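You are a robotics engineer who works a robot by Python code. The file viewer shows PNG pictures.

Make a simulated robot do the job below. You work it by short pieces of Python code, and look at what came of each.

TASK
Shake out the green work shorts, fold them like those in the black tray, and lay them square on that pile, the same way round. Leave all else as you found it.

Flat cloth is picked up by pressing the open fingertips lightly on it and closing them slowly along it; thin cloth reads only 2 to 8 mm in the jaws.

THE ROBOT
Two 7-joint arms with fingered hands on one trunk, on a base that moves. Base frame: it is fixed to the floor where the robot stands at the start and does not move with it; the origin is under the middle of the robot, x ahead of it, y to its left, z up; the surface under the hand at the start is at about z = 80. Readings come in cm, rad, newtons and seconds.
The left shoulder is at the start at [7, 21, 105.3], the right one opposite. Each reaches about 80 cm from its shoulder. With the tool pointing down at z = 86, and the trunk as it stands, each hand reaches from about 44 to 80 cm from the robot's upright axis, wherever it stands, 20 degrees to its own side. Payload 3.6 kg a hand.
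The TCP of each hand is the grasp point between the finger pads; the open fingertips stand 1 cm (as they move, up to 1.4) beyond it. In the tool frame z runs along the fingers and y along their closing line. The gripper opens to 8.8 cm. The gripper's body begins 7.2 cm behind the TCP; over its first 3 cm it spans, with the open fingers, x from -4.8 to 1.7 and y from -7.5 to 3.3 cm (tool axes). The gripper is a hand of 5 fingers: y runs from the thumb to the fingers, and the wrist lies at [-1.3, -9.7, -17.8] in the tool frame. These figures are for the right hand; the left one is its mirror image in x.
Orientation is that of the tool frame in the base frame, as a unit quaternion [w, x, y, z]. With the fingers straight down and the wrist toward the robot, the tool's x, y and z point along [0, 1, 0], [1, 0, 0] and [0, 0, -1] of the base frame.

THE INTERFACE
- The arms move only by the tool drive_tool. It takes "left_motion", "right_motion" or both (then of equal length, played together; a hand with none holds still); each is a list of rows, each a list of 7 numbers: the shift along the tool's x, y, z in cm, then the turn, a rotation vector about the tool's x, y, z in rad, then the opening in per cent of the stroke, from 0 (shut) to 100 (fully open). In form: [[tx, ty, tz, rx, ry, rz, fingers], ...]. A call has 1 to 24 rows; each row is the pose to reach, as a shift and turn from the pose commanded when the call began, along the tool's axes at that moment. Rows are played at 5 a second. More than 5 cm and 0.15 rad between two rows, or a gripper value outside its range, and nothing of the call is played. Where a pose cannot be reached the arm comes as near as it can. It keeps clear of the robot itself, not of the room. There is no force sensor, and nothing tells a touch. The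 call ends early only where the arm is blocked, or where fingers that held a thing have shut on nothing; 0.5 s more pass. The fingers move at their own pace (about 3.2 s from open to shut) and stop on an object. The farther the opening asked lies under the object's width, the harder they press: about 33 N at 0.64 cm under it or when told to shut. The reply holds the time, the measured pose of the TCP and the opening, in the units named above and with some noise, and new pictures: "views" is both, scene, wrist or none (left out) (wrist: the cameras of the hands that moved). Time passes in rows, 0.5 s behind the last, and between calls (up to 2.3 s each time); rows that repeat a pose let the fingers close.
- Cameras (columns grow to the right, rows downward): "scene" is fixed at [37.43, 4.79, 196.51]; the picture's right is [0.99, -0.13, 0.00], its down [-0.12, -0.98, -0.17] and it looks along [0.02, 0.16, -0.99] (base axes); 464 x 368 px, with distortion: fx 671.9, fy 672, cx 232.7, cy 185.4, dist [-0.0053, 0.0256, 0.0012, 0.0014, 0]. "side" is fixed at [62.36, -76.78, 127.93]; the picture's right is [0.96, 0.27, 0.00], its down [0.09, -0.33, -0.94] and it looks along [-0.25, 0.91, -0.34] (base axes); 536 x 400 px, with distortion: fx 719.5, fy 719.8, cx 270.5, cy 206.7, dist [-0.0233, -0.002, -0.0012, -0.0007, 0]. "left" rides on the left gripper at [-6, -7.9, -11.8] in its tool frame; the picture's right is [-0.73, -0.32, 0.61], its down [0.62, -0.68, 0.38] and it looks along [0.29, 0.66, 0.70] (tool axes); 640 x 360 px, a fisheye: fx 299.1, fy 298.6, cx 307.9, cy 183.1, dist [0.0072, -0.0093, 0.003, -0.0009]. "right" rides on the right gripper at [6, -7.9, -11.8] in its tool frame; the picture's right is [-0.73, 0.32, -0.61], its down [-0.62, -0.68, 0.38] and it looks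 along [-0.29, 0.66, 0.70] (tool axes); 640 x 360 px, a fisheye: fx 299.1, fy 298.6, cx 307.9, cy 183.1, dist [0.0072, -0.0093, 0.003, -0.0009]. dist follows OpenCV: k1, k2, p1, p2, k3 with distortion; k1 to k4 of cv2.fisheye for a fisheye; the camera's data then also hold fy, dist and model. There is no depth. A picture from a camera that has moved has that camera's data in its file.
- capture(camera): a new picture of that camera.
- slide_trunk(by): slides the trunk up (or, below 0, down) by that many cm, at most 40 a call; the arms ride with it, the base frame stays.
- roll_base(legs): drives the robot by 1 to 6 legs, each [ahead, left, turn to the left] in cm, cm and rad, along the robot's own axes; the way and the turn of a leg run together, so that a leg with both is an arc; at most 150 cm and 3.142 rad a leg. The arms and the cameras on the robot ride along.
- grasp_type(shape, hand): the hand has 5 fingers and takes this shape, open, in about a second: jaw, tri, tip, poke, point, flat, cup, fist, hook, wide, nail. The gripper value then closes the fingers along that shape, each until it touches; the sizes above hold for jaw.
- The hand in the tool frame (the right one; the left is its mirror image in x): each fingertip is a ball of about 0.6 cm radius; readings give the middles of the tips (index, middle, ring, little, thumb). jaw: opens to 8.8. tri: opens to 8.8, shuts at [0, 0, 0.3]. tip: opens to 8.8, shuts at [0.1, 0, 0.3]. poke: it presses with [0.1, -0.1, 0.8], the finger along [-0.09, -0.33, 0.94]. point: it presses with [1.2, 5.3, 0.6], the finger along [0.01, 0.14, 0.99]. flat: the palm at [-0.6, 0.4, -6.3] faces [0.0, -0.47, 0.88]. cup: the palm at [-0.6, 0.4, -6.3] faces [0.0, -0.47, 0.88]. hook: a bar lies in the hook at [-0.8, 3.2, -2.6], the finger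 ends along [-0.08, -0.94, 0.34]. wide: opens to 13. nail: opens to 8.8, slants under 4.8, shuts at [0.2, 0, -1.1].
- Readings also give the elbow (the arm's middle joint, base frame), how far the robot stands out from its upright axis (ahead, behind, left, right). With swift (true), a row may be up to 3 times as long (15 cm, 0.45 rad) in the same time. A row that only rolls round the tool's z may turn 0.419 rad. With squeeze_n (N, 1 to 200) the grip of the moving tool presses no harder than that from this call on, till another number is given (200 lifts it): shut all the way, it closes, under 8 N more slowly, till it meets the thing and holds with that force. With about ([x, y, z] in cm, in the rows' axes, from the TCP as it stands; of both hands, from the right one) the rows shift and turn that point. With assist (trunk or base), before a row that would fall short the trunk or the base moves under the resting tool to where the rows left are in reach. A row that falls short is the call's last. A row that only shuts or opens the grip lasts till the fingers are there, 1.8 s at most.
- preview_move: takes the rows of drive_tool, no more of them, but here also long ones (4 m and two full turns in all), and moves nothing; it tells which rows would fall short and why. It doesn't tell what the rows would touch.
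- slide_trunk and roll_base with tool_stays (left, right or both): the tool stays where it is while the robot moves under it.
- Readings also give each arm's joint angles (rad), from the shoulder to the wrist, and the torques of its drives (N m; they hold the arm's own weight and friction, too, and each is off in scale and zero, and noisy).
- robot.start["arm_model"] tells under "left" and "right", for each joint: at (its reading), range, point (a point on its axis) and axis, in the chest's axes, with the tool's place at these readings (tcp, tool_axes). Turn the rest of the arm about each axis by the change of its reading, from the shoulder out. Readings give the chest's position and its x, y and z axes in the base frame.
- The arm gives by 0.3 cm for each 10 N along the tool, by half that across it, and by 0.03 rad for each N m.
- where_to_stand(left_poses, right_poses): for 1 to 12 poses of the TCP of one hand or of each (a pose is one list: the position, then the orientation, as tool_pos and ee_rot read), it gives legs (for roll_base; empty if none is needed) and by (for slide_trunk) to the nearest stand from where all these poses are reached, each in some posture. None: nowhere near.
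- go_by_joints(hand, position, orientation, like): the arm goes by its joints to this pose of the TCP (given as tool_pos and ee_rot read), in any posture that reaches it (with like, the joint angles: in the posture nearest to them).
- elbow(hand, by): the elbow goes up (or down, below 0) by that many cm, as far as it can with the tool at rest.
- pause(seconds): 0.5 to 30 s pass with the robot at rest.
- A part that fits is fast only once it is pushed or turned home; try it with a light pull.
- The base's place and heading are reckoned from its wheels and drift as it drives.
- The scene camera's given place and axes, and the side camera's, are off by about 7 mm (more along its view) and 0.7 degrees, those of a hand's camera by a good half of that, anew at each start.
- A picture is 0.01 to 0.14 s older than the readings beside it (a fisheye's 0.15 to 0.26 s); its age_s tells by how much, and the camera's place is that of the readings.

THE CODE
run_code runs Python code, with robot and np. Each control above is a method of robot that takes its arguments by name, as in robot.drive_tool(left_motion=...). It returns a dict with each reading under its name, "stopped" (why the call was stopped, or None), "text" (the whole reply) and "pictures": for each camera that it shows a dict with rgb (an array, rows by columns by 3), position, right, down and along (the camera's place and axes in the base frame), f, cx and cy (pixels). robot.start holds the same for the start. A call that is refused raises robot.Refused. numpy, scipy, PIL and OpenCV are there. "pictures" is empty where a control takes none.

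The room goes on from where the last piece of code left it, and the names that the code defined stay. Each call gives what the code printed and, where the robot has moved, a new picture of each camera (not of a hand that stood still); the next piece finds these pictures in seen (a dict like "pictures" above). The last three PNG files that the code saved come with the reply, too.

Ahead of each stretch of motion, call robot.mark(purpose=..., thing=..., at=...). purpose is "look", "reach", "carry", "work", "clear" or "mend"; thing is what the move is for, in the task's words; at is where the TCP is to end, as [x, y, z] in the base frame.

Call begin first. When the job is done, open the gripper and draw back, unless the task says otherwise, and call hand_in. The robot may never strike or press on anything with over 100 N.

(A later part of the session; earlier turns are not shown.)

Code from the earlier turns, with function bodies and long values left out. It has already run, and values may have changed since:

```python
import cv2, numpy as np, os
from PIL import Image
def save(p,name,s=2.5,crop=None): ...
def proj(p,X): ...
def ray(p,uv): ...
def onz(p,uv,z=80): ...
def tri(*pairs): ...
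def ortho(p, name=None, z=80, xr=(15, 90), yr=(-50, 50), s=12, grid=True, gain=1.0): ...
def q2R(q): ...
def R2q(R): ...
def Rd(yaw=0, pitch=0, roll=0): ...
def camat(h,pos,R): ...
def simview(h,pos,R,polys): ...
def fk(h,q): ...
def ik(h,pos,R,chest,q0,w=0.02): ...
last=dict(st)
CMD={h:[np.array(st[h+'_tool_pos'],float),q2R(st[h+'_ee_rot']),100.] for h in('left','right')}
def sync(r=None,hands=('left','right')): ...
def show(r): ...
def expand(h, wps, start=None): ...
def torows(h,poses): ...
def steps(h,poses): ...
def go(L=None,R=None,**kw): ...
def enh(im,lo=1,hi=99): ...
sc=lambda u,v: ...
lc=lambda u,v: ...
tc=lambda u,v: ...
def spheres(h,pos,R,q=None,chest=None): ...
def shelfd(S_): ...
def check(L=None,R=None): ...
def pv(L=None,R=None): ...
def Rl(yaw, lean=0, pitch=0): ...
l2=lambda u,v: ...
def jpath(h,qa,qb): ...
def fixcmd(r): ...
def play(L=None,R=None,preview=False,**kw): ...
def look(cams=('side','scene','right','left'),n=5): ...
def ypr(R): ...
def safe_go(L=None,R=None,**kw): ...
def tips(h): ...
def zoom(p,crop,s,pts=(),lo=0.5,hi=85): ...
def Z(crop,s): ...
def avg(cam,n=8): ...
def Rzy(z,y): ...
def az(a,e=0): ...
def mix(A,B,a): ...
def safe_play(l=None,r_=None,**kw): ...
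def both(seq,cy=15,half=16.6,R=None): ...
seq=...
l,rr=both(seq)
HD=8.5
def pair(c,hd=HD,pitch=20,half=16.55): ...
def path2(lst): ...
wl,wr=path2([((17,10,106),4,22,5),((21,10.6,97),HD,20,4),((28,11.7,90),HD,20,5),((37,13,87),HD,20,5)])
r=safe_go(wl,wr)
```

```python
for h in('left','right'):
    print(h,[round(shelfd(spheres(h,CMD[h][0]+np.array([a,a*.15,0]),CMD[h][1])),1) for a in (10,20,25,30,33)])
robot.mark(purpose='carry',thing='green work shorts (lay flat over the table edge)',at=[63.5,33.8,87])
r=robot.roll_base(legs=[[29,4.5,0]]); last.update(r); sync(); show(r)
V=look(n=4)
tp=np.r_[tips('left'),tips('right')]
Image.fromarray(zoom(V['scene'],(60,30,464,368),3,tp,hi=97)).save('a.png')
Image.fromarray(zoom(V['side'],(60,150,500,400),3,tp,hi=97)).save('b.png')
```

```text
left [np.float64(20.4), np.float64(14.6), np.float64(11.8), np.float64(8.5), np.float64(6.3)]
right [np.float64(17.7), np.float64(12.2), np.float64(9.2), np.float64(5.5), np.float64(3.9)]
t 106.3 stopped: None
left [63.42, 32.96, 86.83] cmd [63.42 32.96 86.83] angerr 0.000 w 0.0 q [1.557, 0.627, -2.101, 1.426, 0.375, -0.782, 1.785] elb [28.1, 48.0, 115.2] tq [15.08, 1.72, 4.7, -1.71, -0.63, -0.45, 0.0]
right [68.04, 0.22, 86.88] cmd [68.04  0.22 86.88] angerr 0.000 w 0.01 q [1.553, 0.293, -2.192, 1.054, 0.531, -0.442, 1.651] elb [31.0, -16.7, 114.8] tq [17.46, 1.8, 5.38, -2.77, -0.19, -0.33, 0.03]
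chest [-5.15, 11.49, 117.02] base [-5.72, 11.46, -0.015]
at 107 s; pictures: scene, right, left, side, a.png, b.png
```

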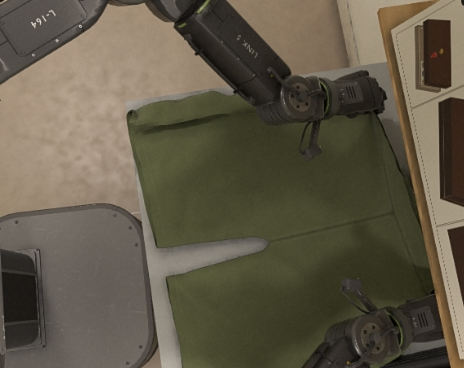

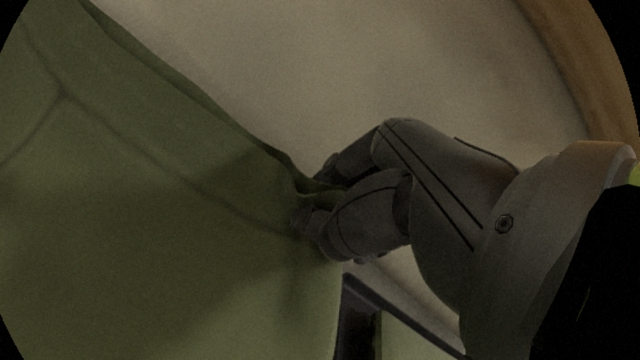

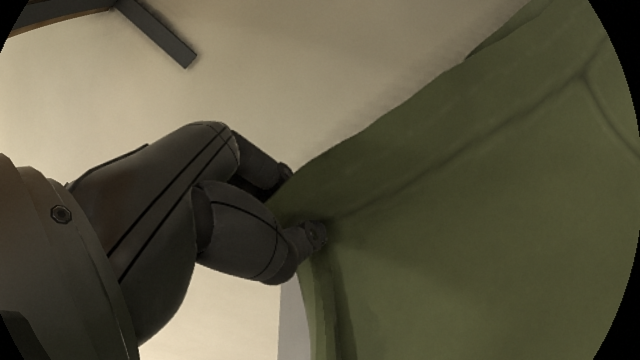

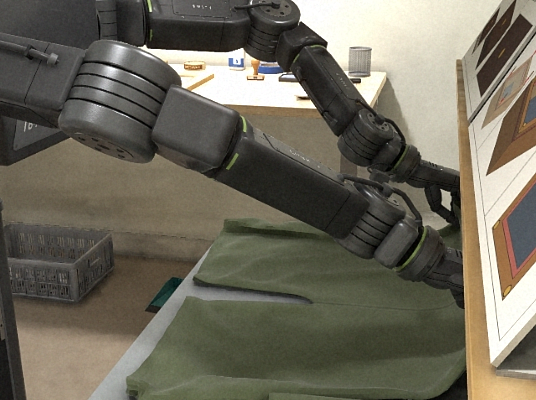

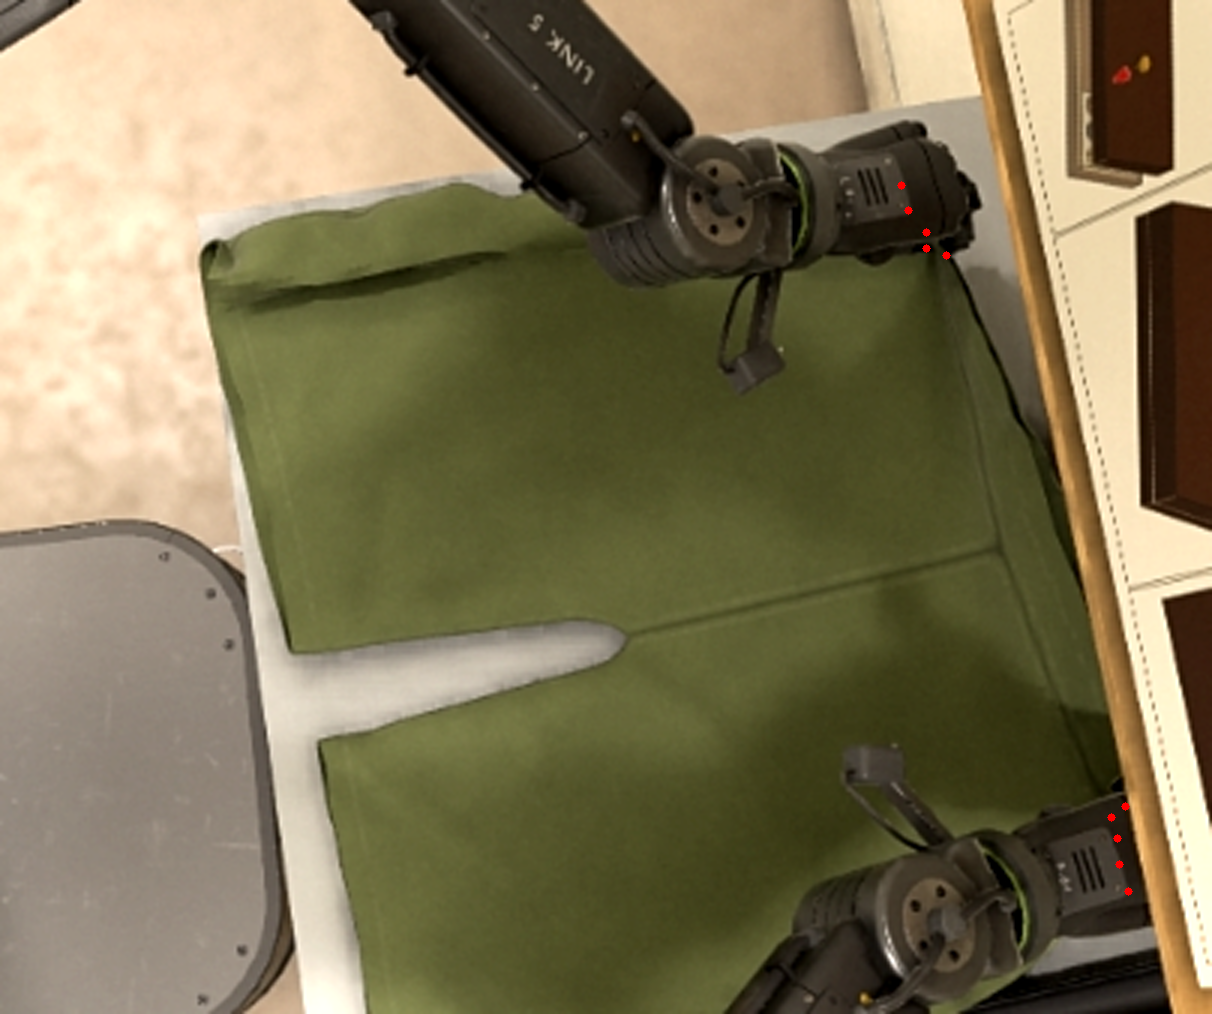

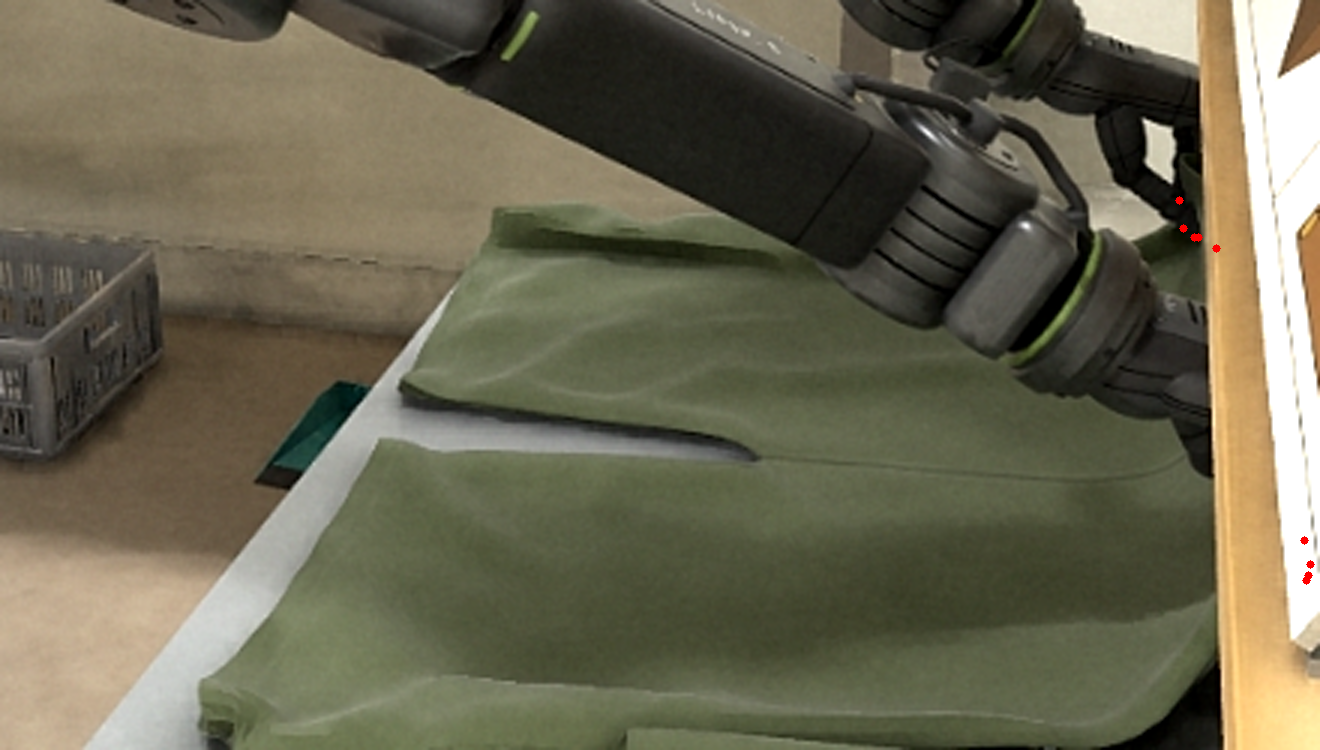

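```python
u=az(7.6)
def rel(h,d,z,pitch): 
    p=CMD[h][0].copy()+u*d; p[2]=z; return p,Rd(7.6,pitch)
W={}
for h in('left','right'):
    W[h]=[(*rel(h,1.0,82.3,14),0,4),(*rel(h,1.8,82.5,12),35,4),(*rel(h,2.6,83.3,14),70,4),(*rel(h,2.8,87,26),75,3)]
robot.mark(purpose='clear',thing='green work shorts (waistband laid down)',at=W['left'][-1][0].tolist())
r=safe_go(W['left'],W['right'])
if r:
    V=look(n=4)
    tp=np.r_[tips('left'),tips('right')]
    Image.fromarray(zoom(V['left'],(0,0,640,360),2,hi=97)).save('a.png')
    Image.fromarray(zoom(V['right'],(0,0,640,360),2,hi=97)).save('b.png')
```

```text
left shelf [9.5, 9.5, 9.6, 9.8, 9.5, 9.1, 8.8, 8.5, 8.4, 8.2, 8.1, 8.0, 8.4, 8.9, 9.4] body over table 5.2 ikerr 0.00
right shelf [6.7, 6.9, 7.3, 7.7, 7.4, 7.1, 6.8, 6.5, 6.4, 6.3, 6.2, 6.1, 6.3, 6.5, 6.8] body over table 5.2 ikerr 0.00
arm-arm [17.1, 17.1, 17.1, 17.1, 17.1, 17.1, 17.1, 17.1, 17.1, 17.1, 17.1, 17.1, 17.1, 17.1, 17.1]
{'left': (15, (np.float64(1.24), 0.07)), 'right': (15, (np.float64(1.24), 0.07))}
every row is in reach
left fingertips at the last pose, as now bent (base frame): [[67.5, 32.8, 87.1], [66.6, 34.2, 86.9], [65.9, 35.6, 86.9], [65.3, 36.8, 87.9], [66.4, 33.2, 87.3]]
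right fingertips at the last pose, as now bent (base frame): [[72.2, 1.4, 87.2], [71.5, -0.2, 87.1], [71.3, -1.6, 87.1], [71.1, -3.0, 88.1], [71.1, 1.0, 87.4]]
t 110.2 stopped: None
left [66.18, 33.3, 87.03] cmd [66.2  33.33 87.  ] angerr 0.003 w 6.77 q [1.492, 0.588, -2.061, 1.309, 0.215, -0.752, 1.871] elb [28.5, 46.9, 113.6] tq [14.09, 0.96, 5.08, -1.17, -0.54, -0.12, -0.05]
right [70.77, 0.65, 87.04] cmd [70.82  0.59 87.  ] angerr 0.002 w 6.77 q [1.407, 0.267, -1.967, 0.887, 0.332, -0.426, 1.609] elb [30.7, -15.5, 111.0] tq [17.11, 0.7, 5.4, -1.76, 0.04, 0.18, 0.02]
chest [-5.22, 11.49, 117.04] base [-5.71, 11.46, -0.015]
at 110 s; pictures: scene, right, left, side, a.png, b.png
```

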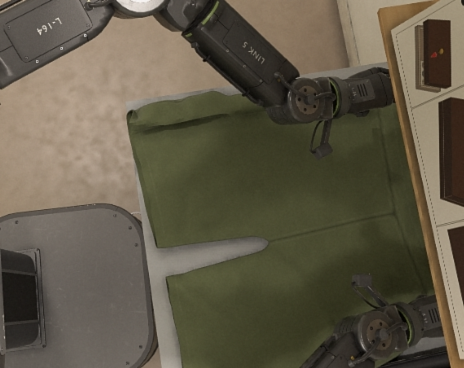

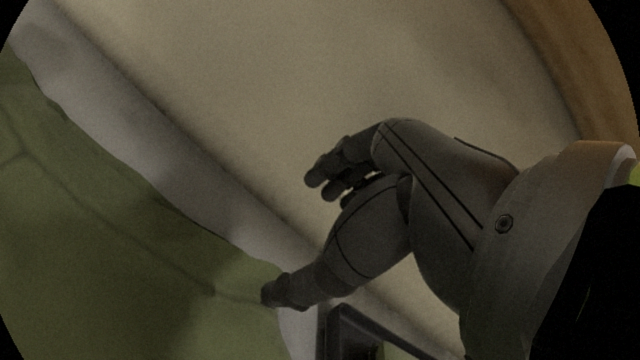

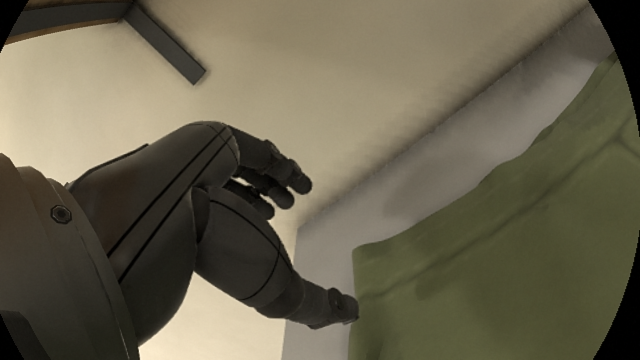

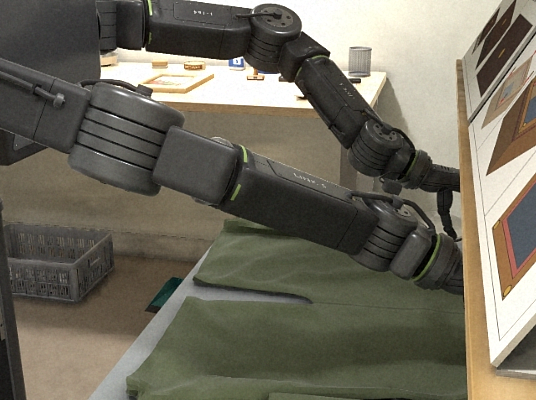

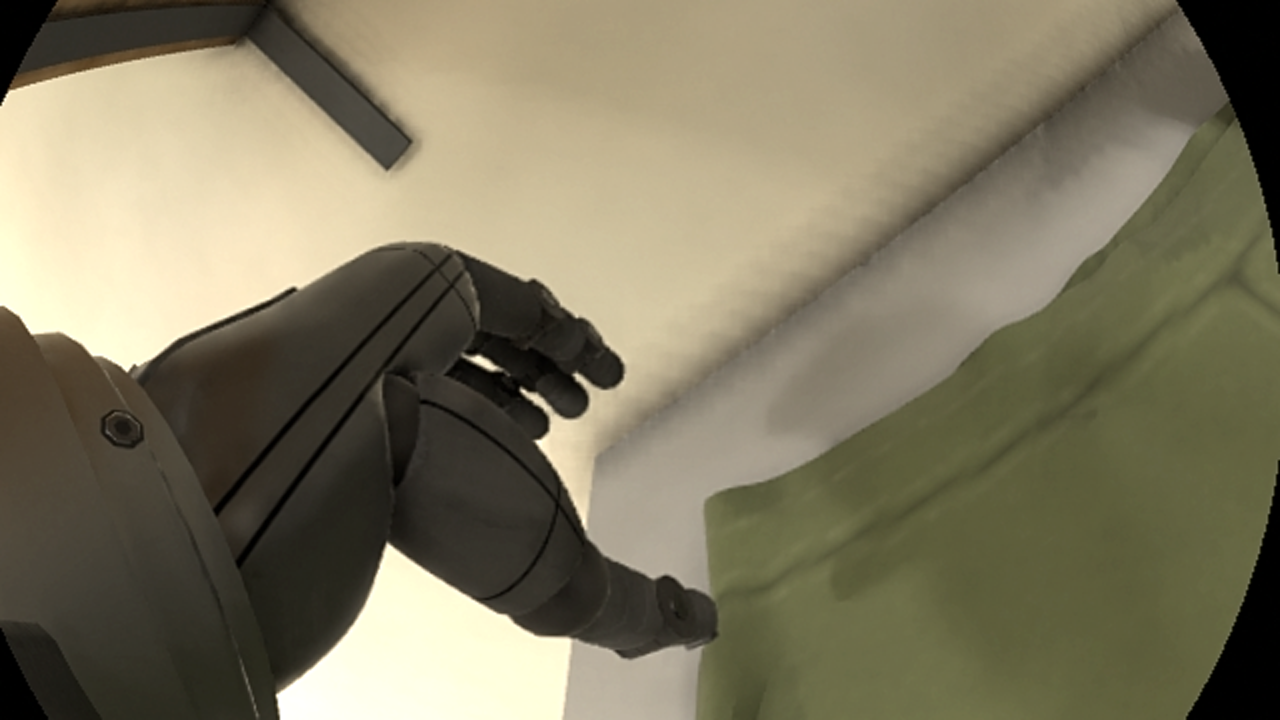

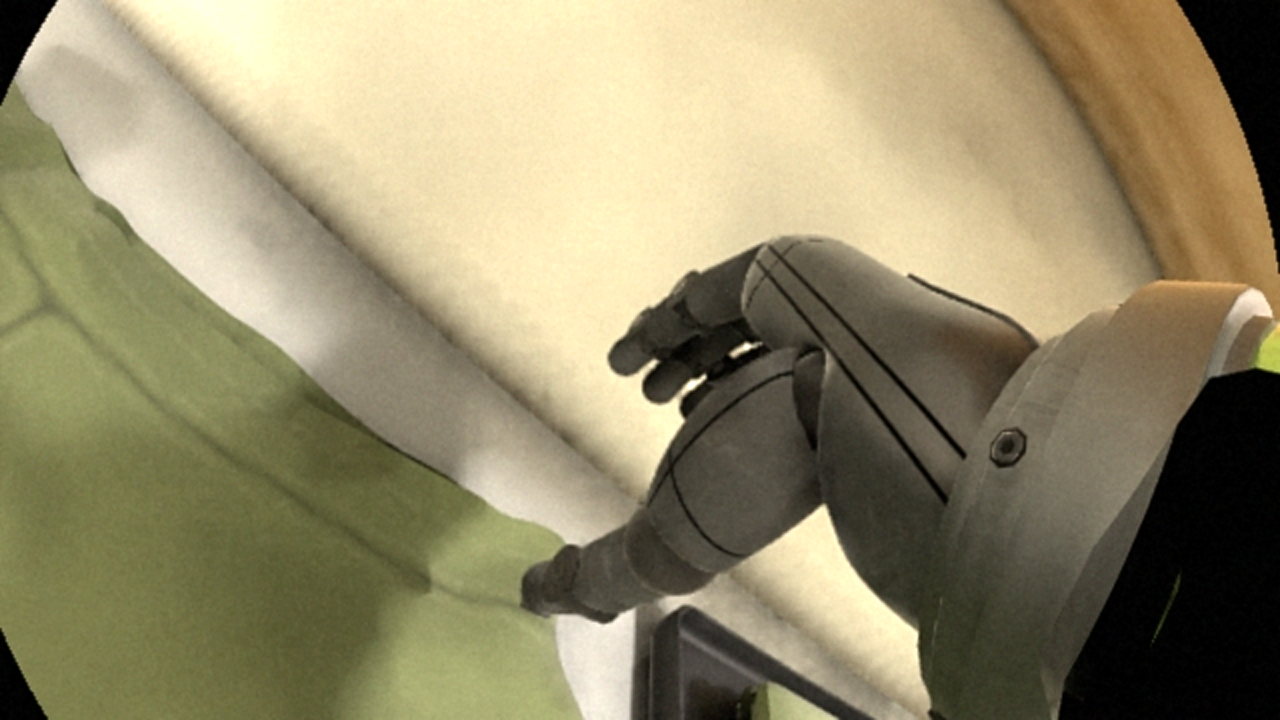

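```python
V=look(n=8); V0=V
ortho(V['scene'],'a.png',z=80.6,xr=(15,80),yr=(-15,50),s=16,gain=1.7)
im=np.hstack([ortho(V['left'],None,z=80.6,xr=(50,85),yr=(5,48),s=15,gain=1.7),ortho(V['right'],None,z=80.6,xr=(50,85),yr=(-18,25),s=15,gain=2.2)])
Image.fromarray(im).save('b.png')
Image.fromarray(zoom(V['side'],(110,200,400,400),4.6,hi=90)).save('c.png')
```

```text
at 110 s; pictures: a.png, b.png, c.png
```

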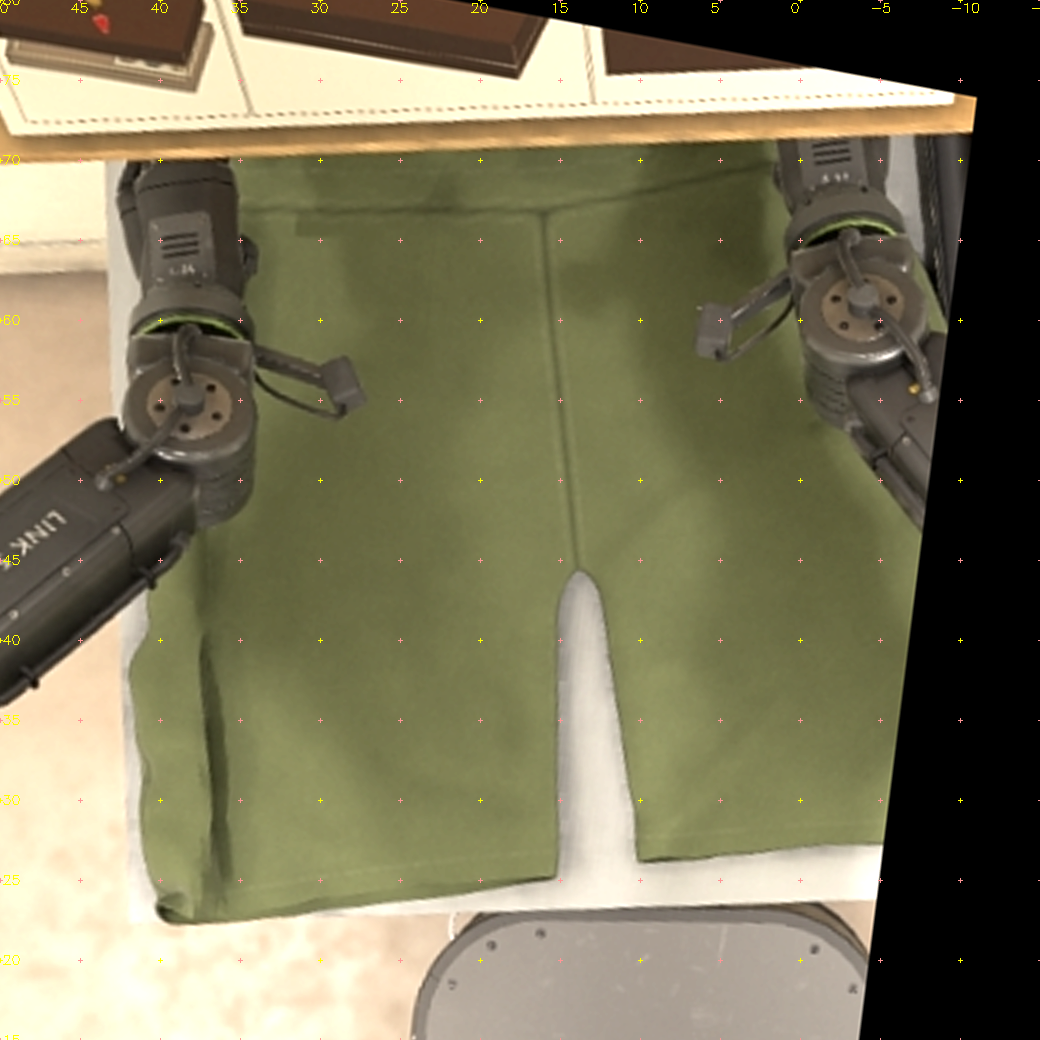

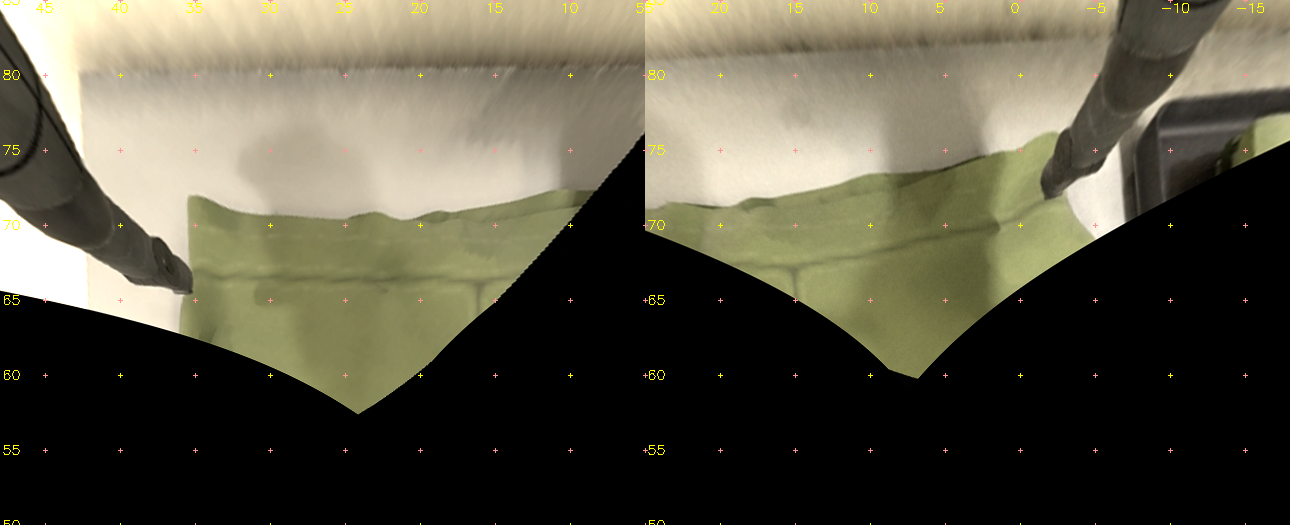

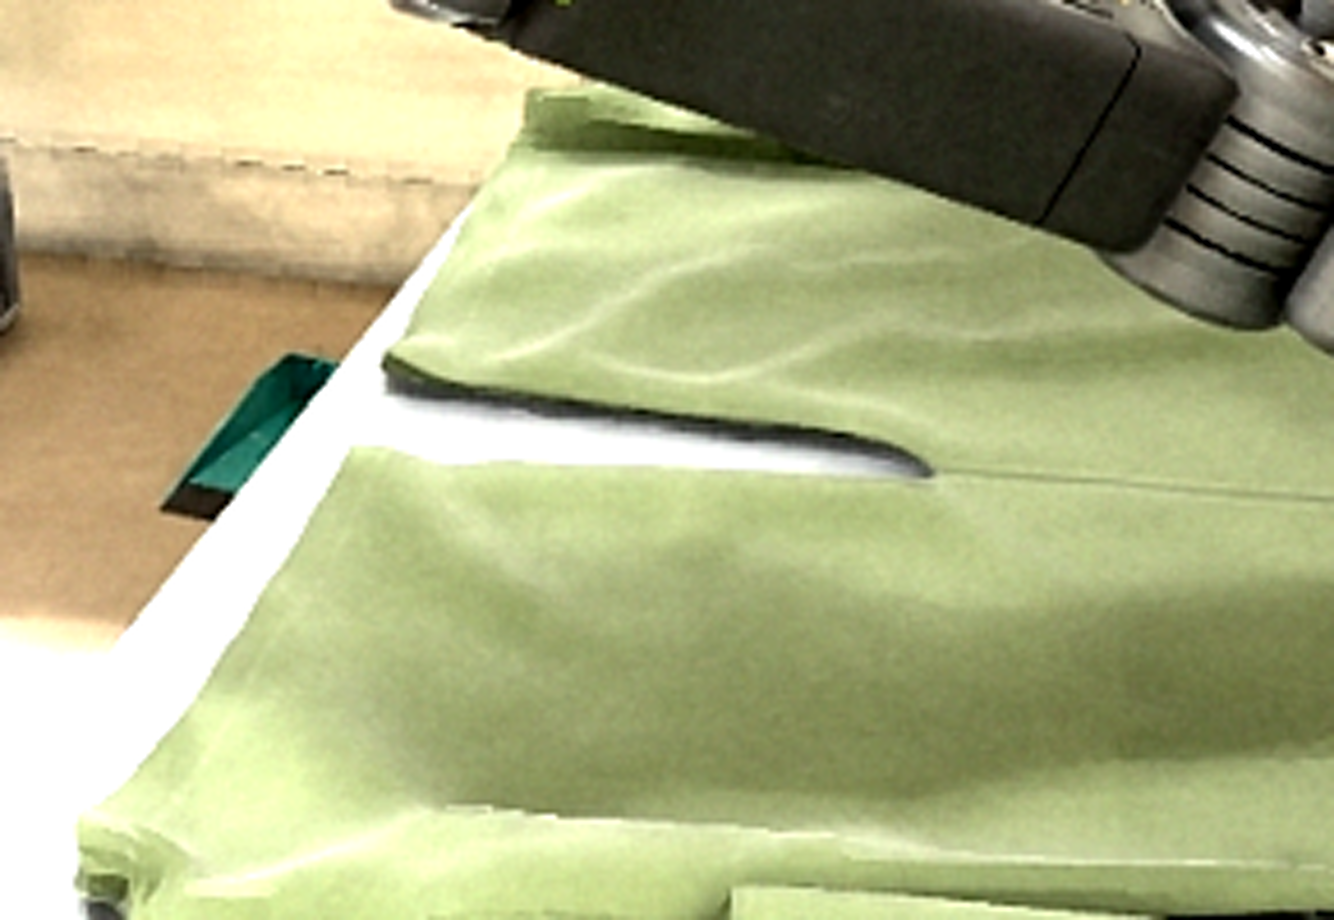

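```python
robot.mark(purpose='reach',thing='green work shorts (outer hem corners)',at=[31,40,90])
wl=[((54,35,90),Rd(0,20),70,4),((42,38,91),Rd(-35,10),65,5),((31,41,90),Rd(-80,10),60,6)]
wr=[((58,-3,90),Rd(15,22),70,4),((46,-12,92),Rd(50,10),65,5),((35,-18,91),Rd(90,5),60,6)]
r=safe_go(wl,wr)
if r:
    V=look(n=6)
    Image.fromarray(zoom(V['left'],(0,0,640,360),2.2,hi=97)).save('a.png')
    Image.fromarray(zoom(V['right'],(0,0,640,360),2.2,hi=97)).save('b.png')
    ortho(V['scene'],'c.png',z=80.6,xr=(15,80),yr=(-15,50),s=16,gain=1.7)
```

```text
left shelf [10.4, 10.7, 11.6, 12.2, 13.1, 14.1, 15.0, 16.2, 17.5, 18.9, 20.4, 21.9, 23.4, 24.9, 26.4] body over table 11.1 ikerr 0.00
right shelf [8.0, 9.4, 9.8, 10.8, 11.1, 11.6, 12.5, 13.5, 14.7, 16.1, 17.5, 19.0, 19.6, 20.1, 20.5] body over table 11.1 ikerr 0.00
arm-arm [19.1, 21.2, 23.3, 25.4, 30.5, 35.6, 38.7, 40.1, 41.7, 42.4, 43.3, 44.3, 45.4, 46.7, 48.1]
{'left': (15, (np.float64(3.17), 0.131)), 'right': (15, (np.float64(3.41), 0.129))}
every row is in reach
left fingertips at the last pose, as now bent (base frame): [[31.2, 37.1, 90.3], [32.6, 37.3, 90.4], [34.0, 37.6, 90.6], [35.2, 38.1, 91.7], [30.4, 44.7, 89.0]]
right fingertips at the last pose, as now bent (base frame): [[34.5, -14.1, 90.8], [36.0, -14.1, 90.9], [37.3, -14.1, 91.2], [38.6, -14.1, 92.5], [35.0, -21.9, 90.2]]
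t 115.8 stopped: None
left [31.04, 41.02, 89.93] cmd [31. 41. 90.] angerr 0.004 w 5.37 q [1.95, 1.597, -2.313, 2.005, 2.267, -0.897, -1.384] elb [3.9, 63.1, 115.5] tq [4.96, -3.79, 5.6, 0.51, 0.49, 0.22, -0.04]
right [34.95, -18.02, 90.9] cmd [ 35. -18.  91.] angerr 0.004 w 5.38 q [1.246, 1.372, -1.489, 1.833, 2.185, -1.105, -1.368] elb [9.2, -39.3, 114.3] tq [7.59, 2.94, 6.93, 0.8, 0.73, 0.19, 0.05]
chest [-5.45, 11.45, 116.86] base [-5.71, 11.46, -0.015]
at 116 s; pictures: scene, right, left, side, a.png, b.png, c.png
```

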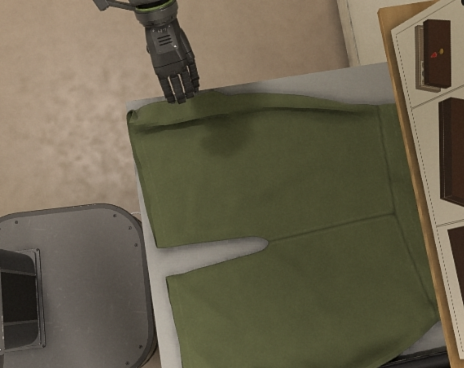

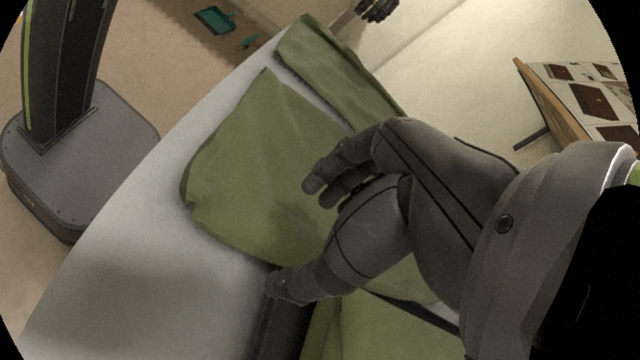

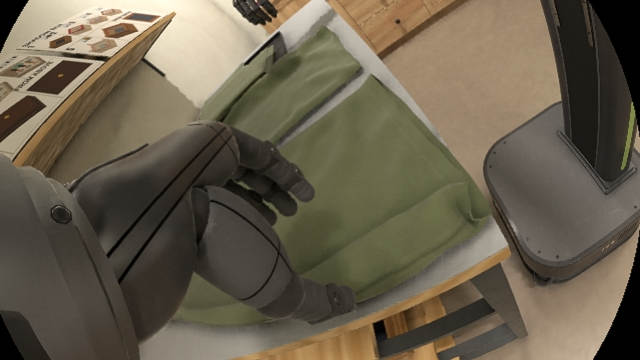

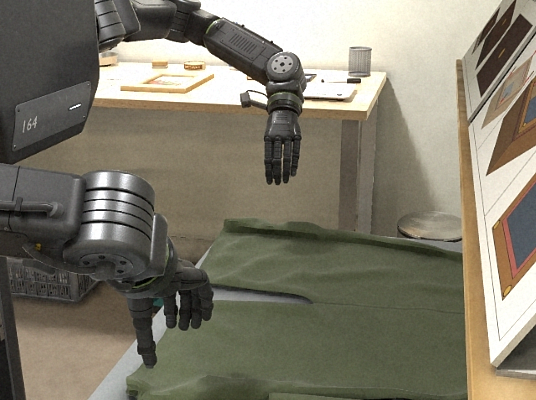

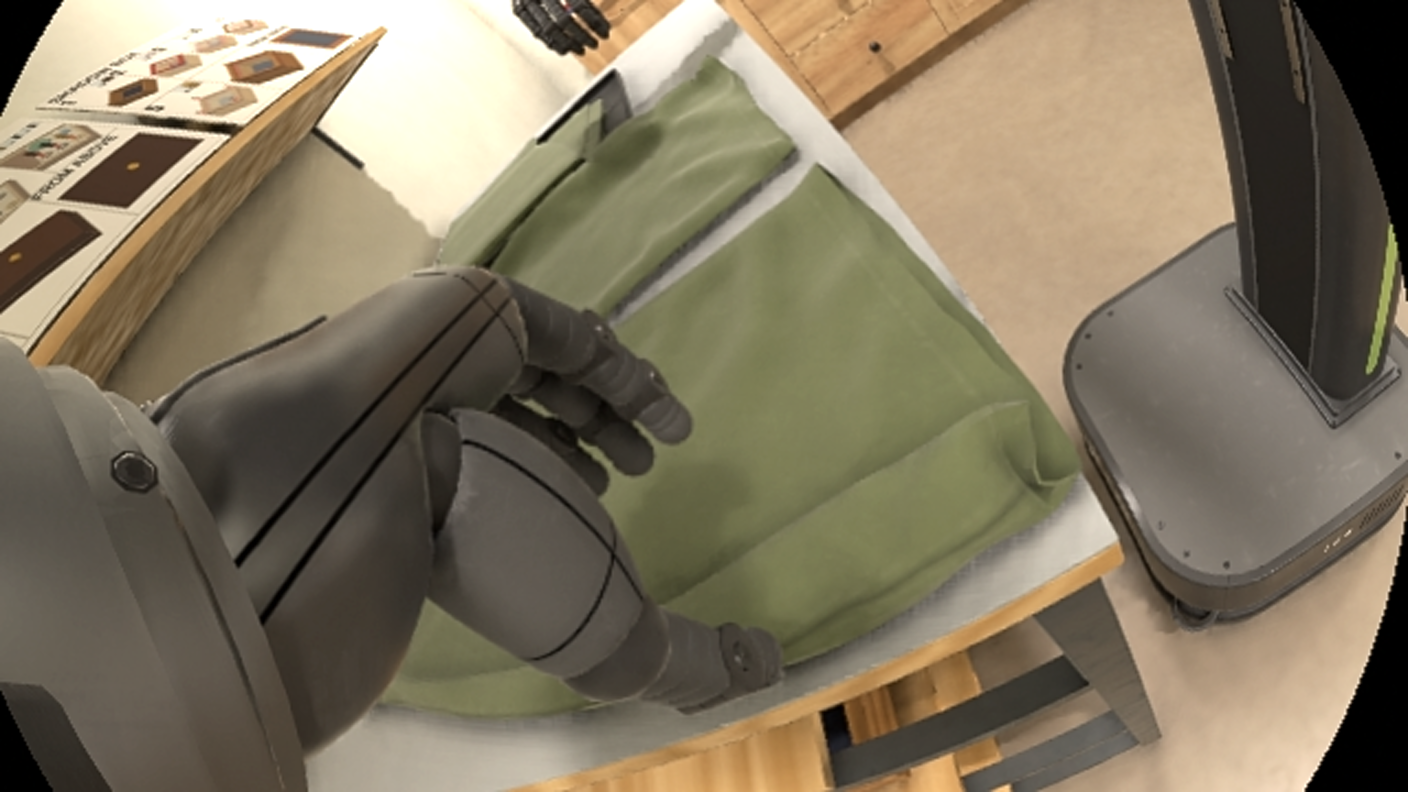

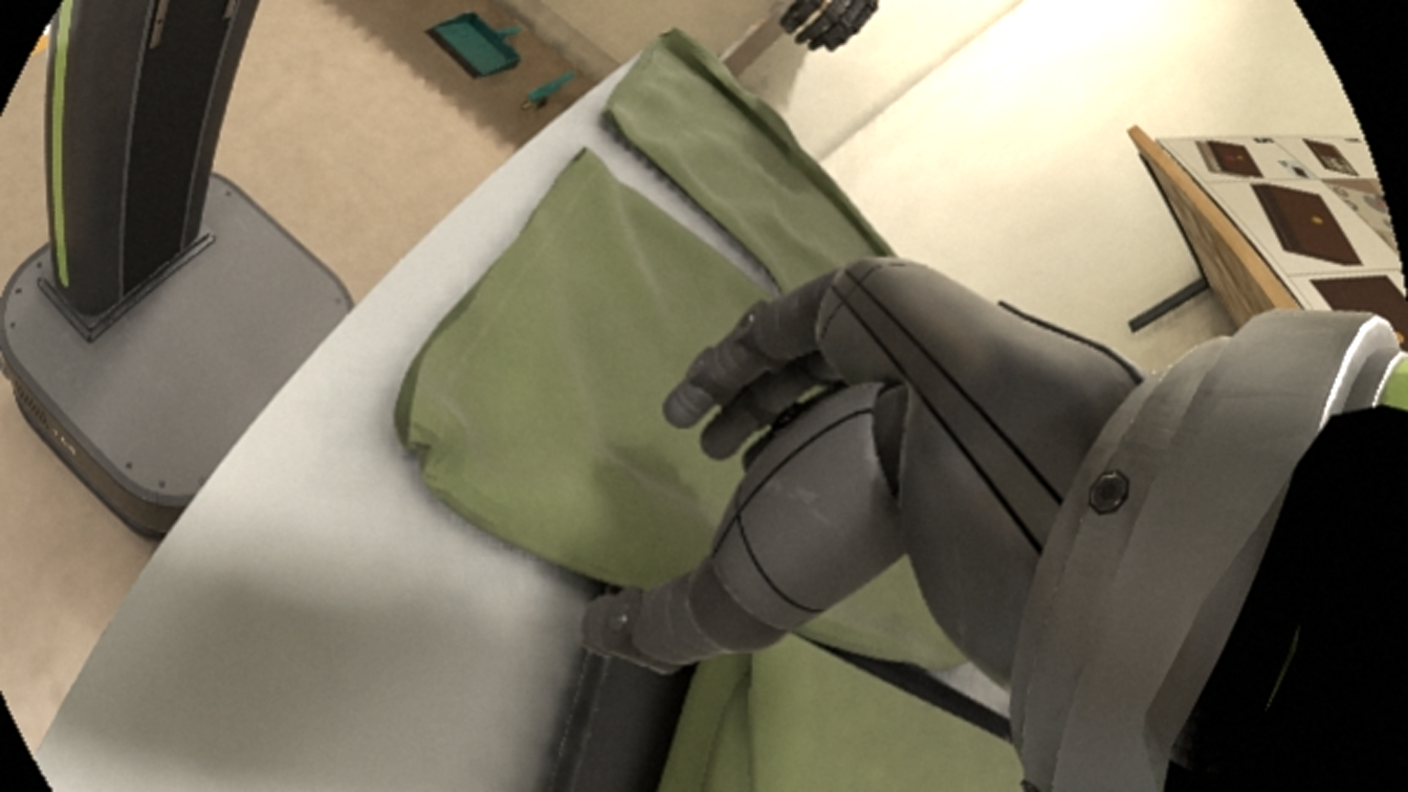

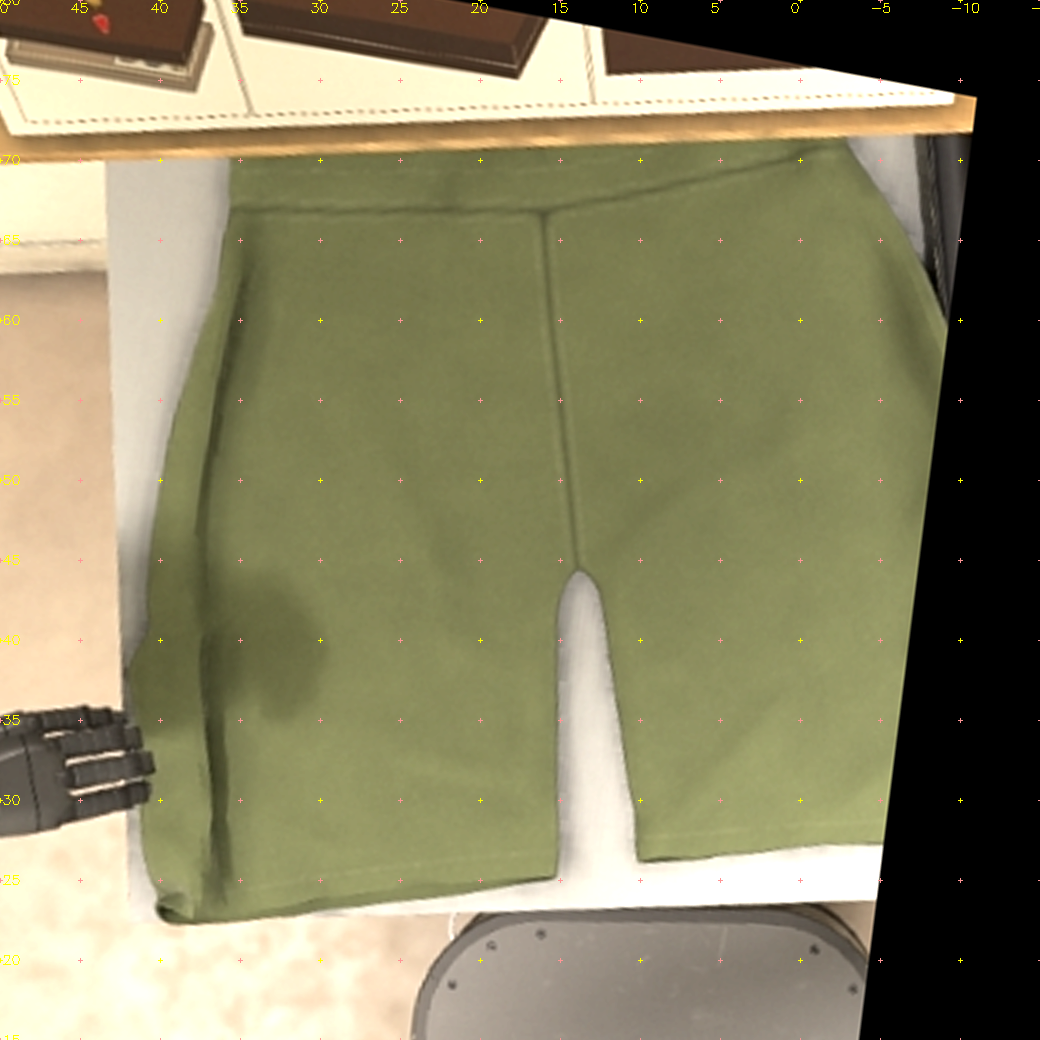

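```python
V1=V
Image.fromarray(zoom(V['left'],(330,130,530,330),5.5,hi=75)).save('a.png')
im=np.hstack([ortho(V['left'],None,z=80.6,xr=(17,62),yr=(8,48),s=16,gain=1.4),ortho(V['right'],None,z=80.6,xr=(17,62),yr=(-24,16),s=16,gain=1.6)])
Image.fromarray(im).save('b.png')
Image.fromarray(zoom(V['right'],(160,130,320,290),6,hi=65)).save('c.png')
zl=Z((0,0),2.2)
print('ridge top at hem',tri((V['left'],zl(1025,403)),(V['side'],(225,219.5))))
print('inner hem L',tri((V['left'],zl(818,164)),(V['right'],zl(606,108)),(V['scene'],(156.5,247.5))),tri((V['left'],zl(818,164)),(V['right'],zl(606,108))))
print('inner hem R',tri((V['left'],zl(797,146)),(V['right'],zl(586,149)),(V['scene'],(166,277))),tri((V['left'],zl(797,146)),(V['right'],zl(586,149))))
print('table corner',onz(V['left'],zl(1119,545),80),onz(V['scene'],(126,102),80),tri((V['left'],zl(1119,545)),(V['scene'],(126,102))))
```

```text
ridge top at hem (array([23.34, 37.68, 82.88]), [0.1, 0.1])
inner hem L (array([25.45, 15.12, 81.16]), [0.12, 0.2, 0.24]) (array([25.57, 14.86, 81.14]), [0.05, 0.05])
inner hem R (array([26.38, 10.02, 80.46]), [0.24, 0.39, 0.15]) (array([26.46,  9.92, 80.46]), [0.31, 0.31])
table corner [22.65785293 42.08057995 80.        ] [22.41884984 41.99395895 80.        ] (array([22.53, 42.03, 79.92]), [0.12, 0.12])
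at 116 s; pictures: a.png, b.png, c.png
```

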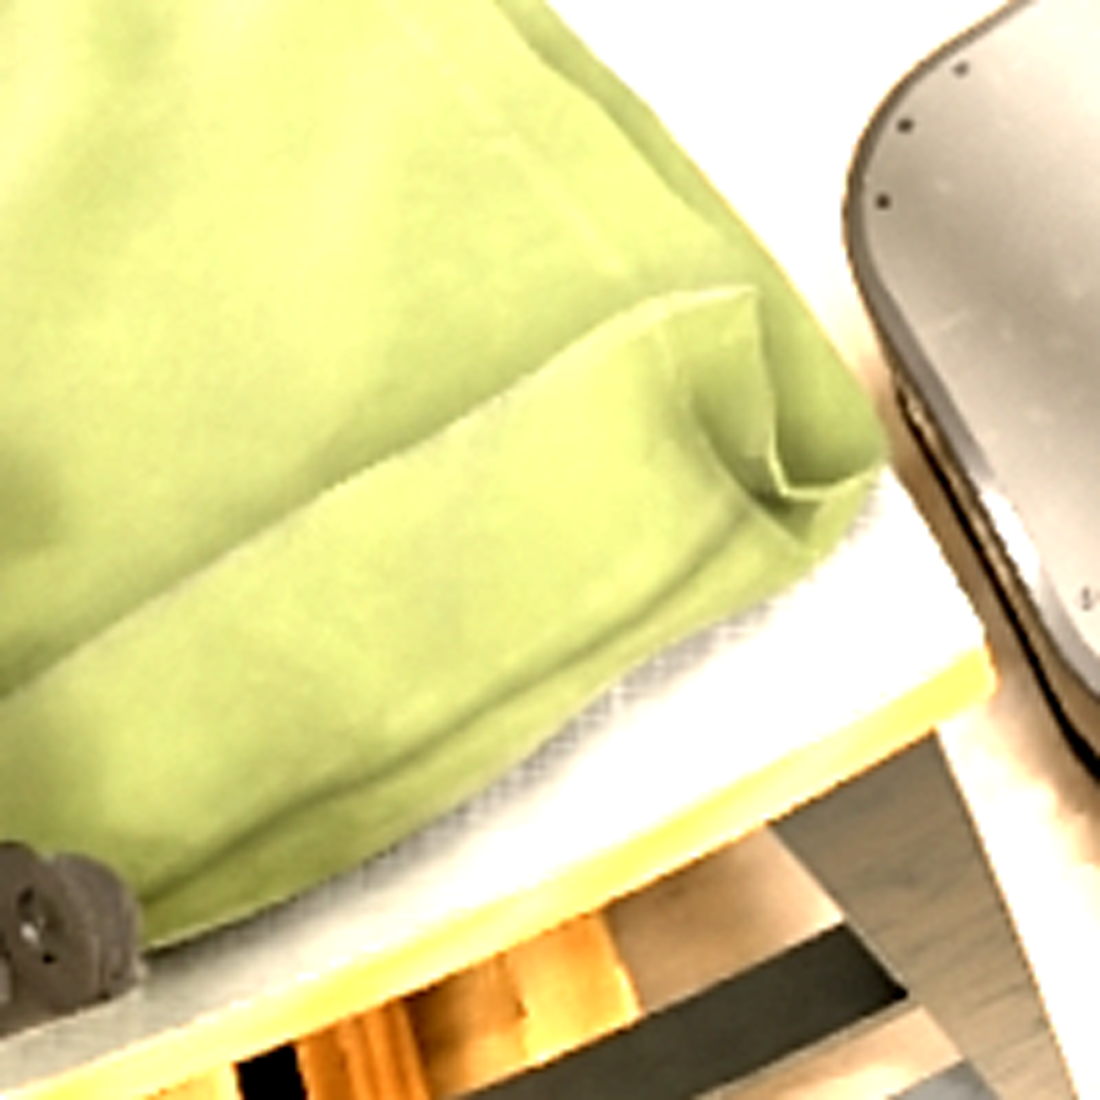

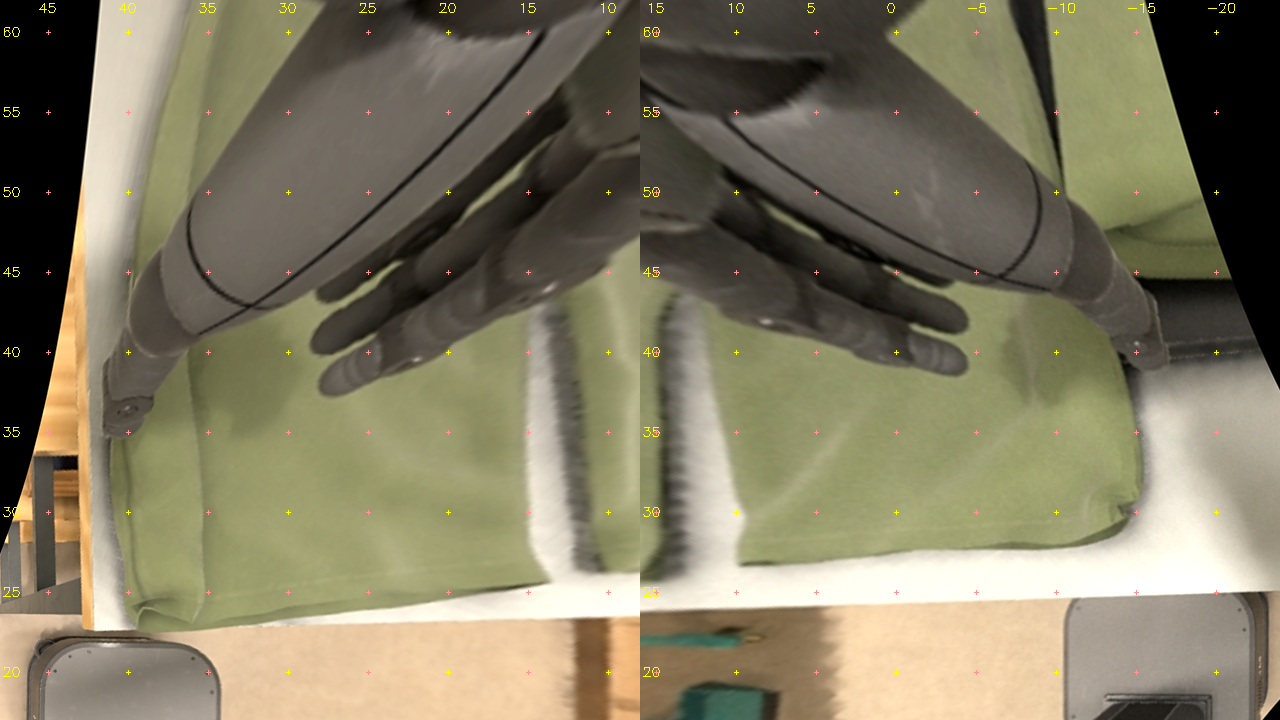

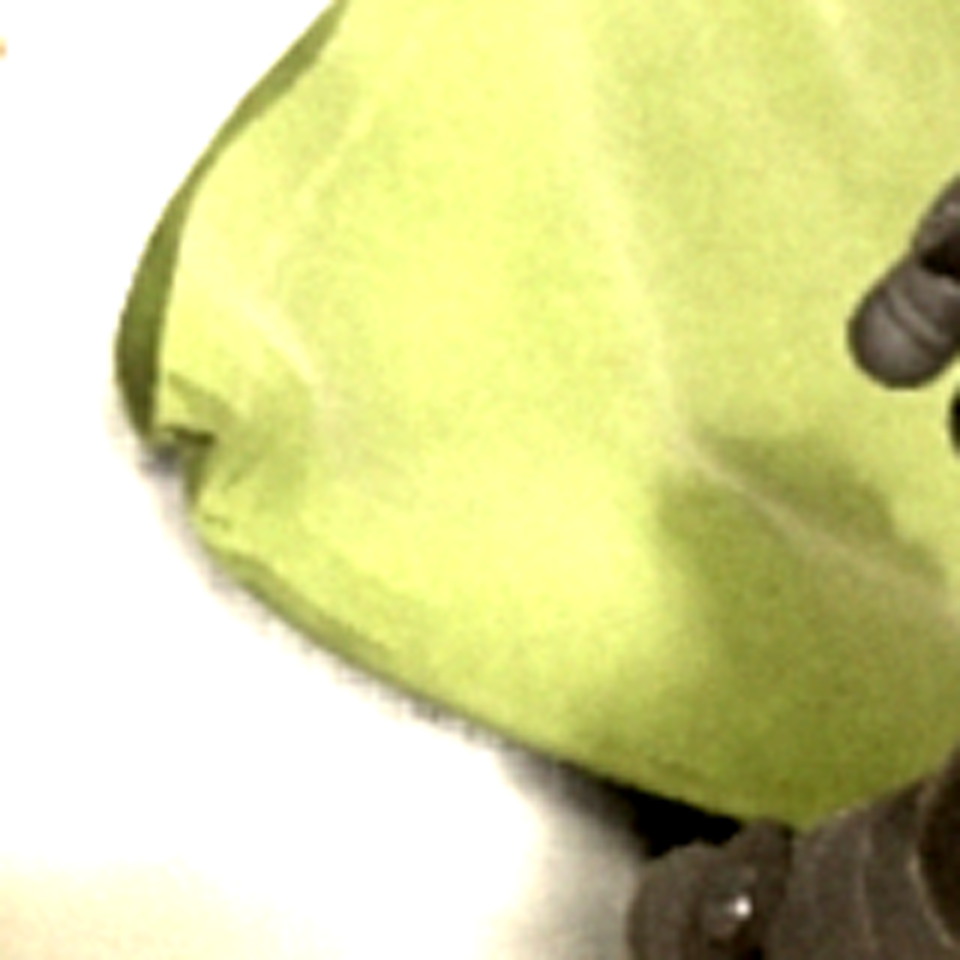

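```python
Rs=Rd(-86,-5)
robot.mark(purpose='work',thing='green work shorts (smooth the left leg)',at=[30,48,82])
wl=[((30.5,37.5,86),Rs,100,4),((30.5,37.3,81.9),Rs,100,3),((29.9,47.5,81.9),Rs,100,7),((31,48,87),Rs,100,3)]
r=safe_go(wl)
if r:
    V=look(n=6)
    Image.fromarray(zoom(V['left'],(0,0,640,360),2.2,hi=97)).save('a.png')
    Image.fromarray(zoom(V['side'],(170,190,470,330),4.4,hi=90)).save('b.png')
    ortho(V['scene'],'c.png',z=80.6,xr=(15,80),yr=(-15,50),s=16,gain=1.7)
```

```text
left shelf [25.9, 25.1, 24.4, 23.9, 24.2, 24.5, 24.8, 25.1, 25.4, 25.8, 26.3, 26.8, 27.3, 28.0, 27.3, 26.8, 26.3] body over table 3.5 ikerr 0.00
arm-arm [47.3, 46.5, 45.5, 44.4, 44.4, 44.5, 44.6, 46.0, 47.5, 48.9, 50.4, 51.8, 53.3, 54.7, 54.7, 54.7, 54.8]
{'left': (17, (np.float64(1.75), 0.07))}
every row is in reach
left fingertips at the last pose, as now bent (base frame): [[30.8, 44.7, 86.4], [32.1, 44.9, 86.4], [33.6, 44.9, 86.7], [34.9, 44.8, 87.8], [30.8, 51.4, 87.0]]
t 119.7 stopped: None
left [30.99, 48.05, 86.98] cmd [31. 48. 87.] angerr 0.005 w 8.21 q [1.635, 1.564, -2.002, 1.887, 2.042, -1.051, -1.398] elb [4.9, 63.0, 115.8] tq [5.84, -0.69, 5.46, -0.18, 0.49, 0.0, -0.02]
right [35.0, -17.98, 90.88] cmd [ 35. -18.  91.] angerr 0.004 w 5.38 q [1.26, 1.37, -1.504, 1.831, 2.187, -1.101, -1.37] elb [9.3, -39.3, 114.3] tq [7.92, 3.24, 6.43, 0.92, 0.78, 0.24, 0.08]
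chest [-5.46, 11.45, 116.86] base [-5.71, 11.46, -0.015]
at 120 s; pictures: scene, left, side, a.png, b.png, c.png
```

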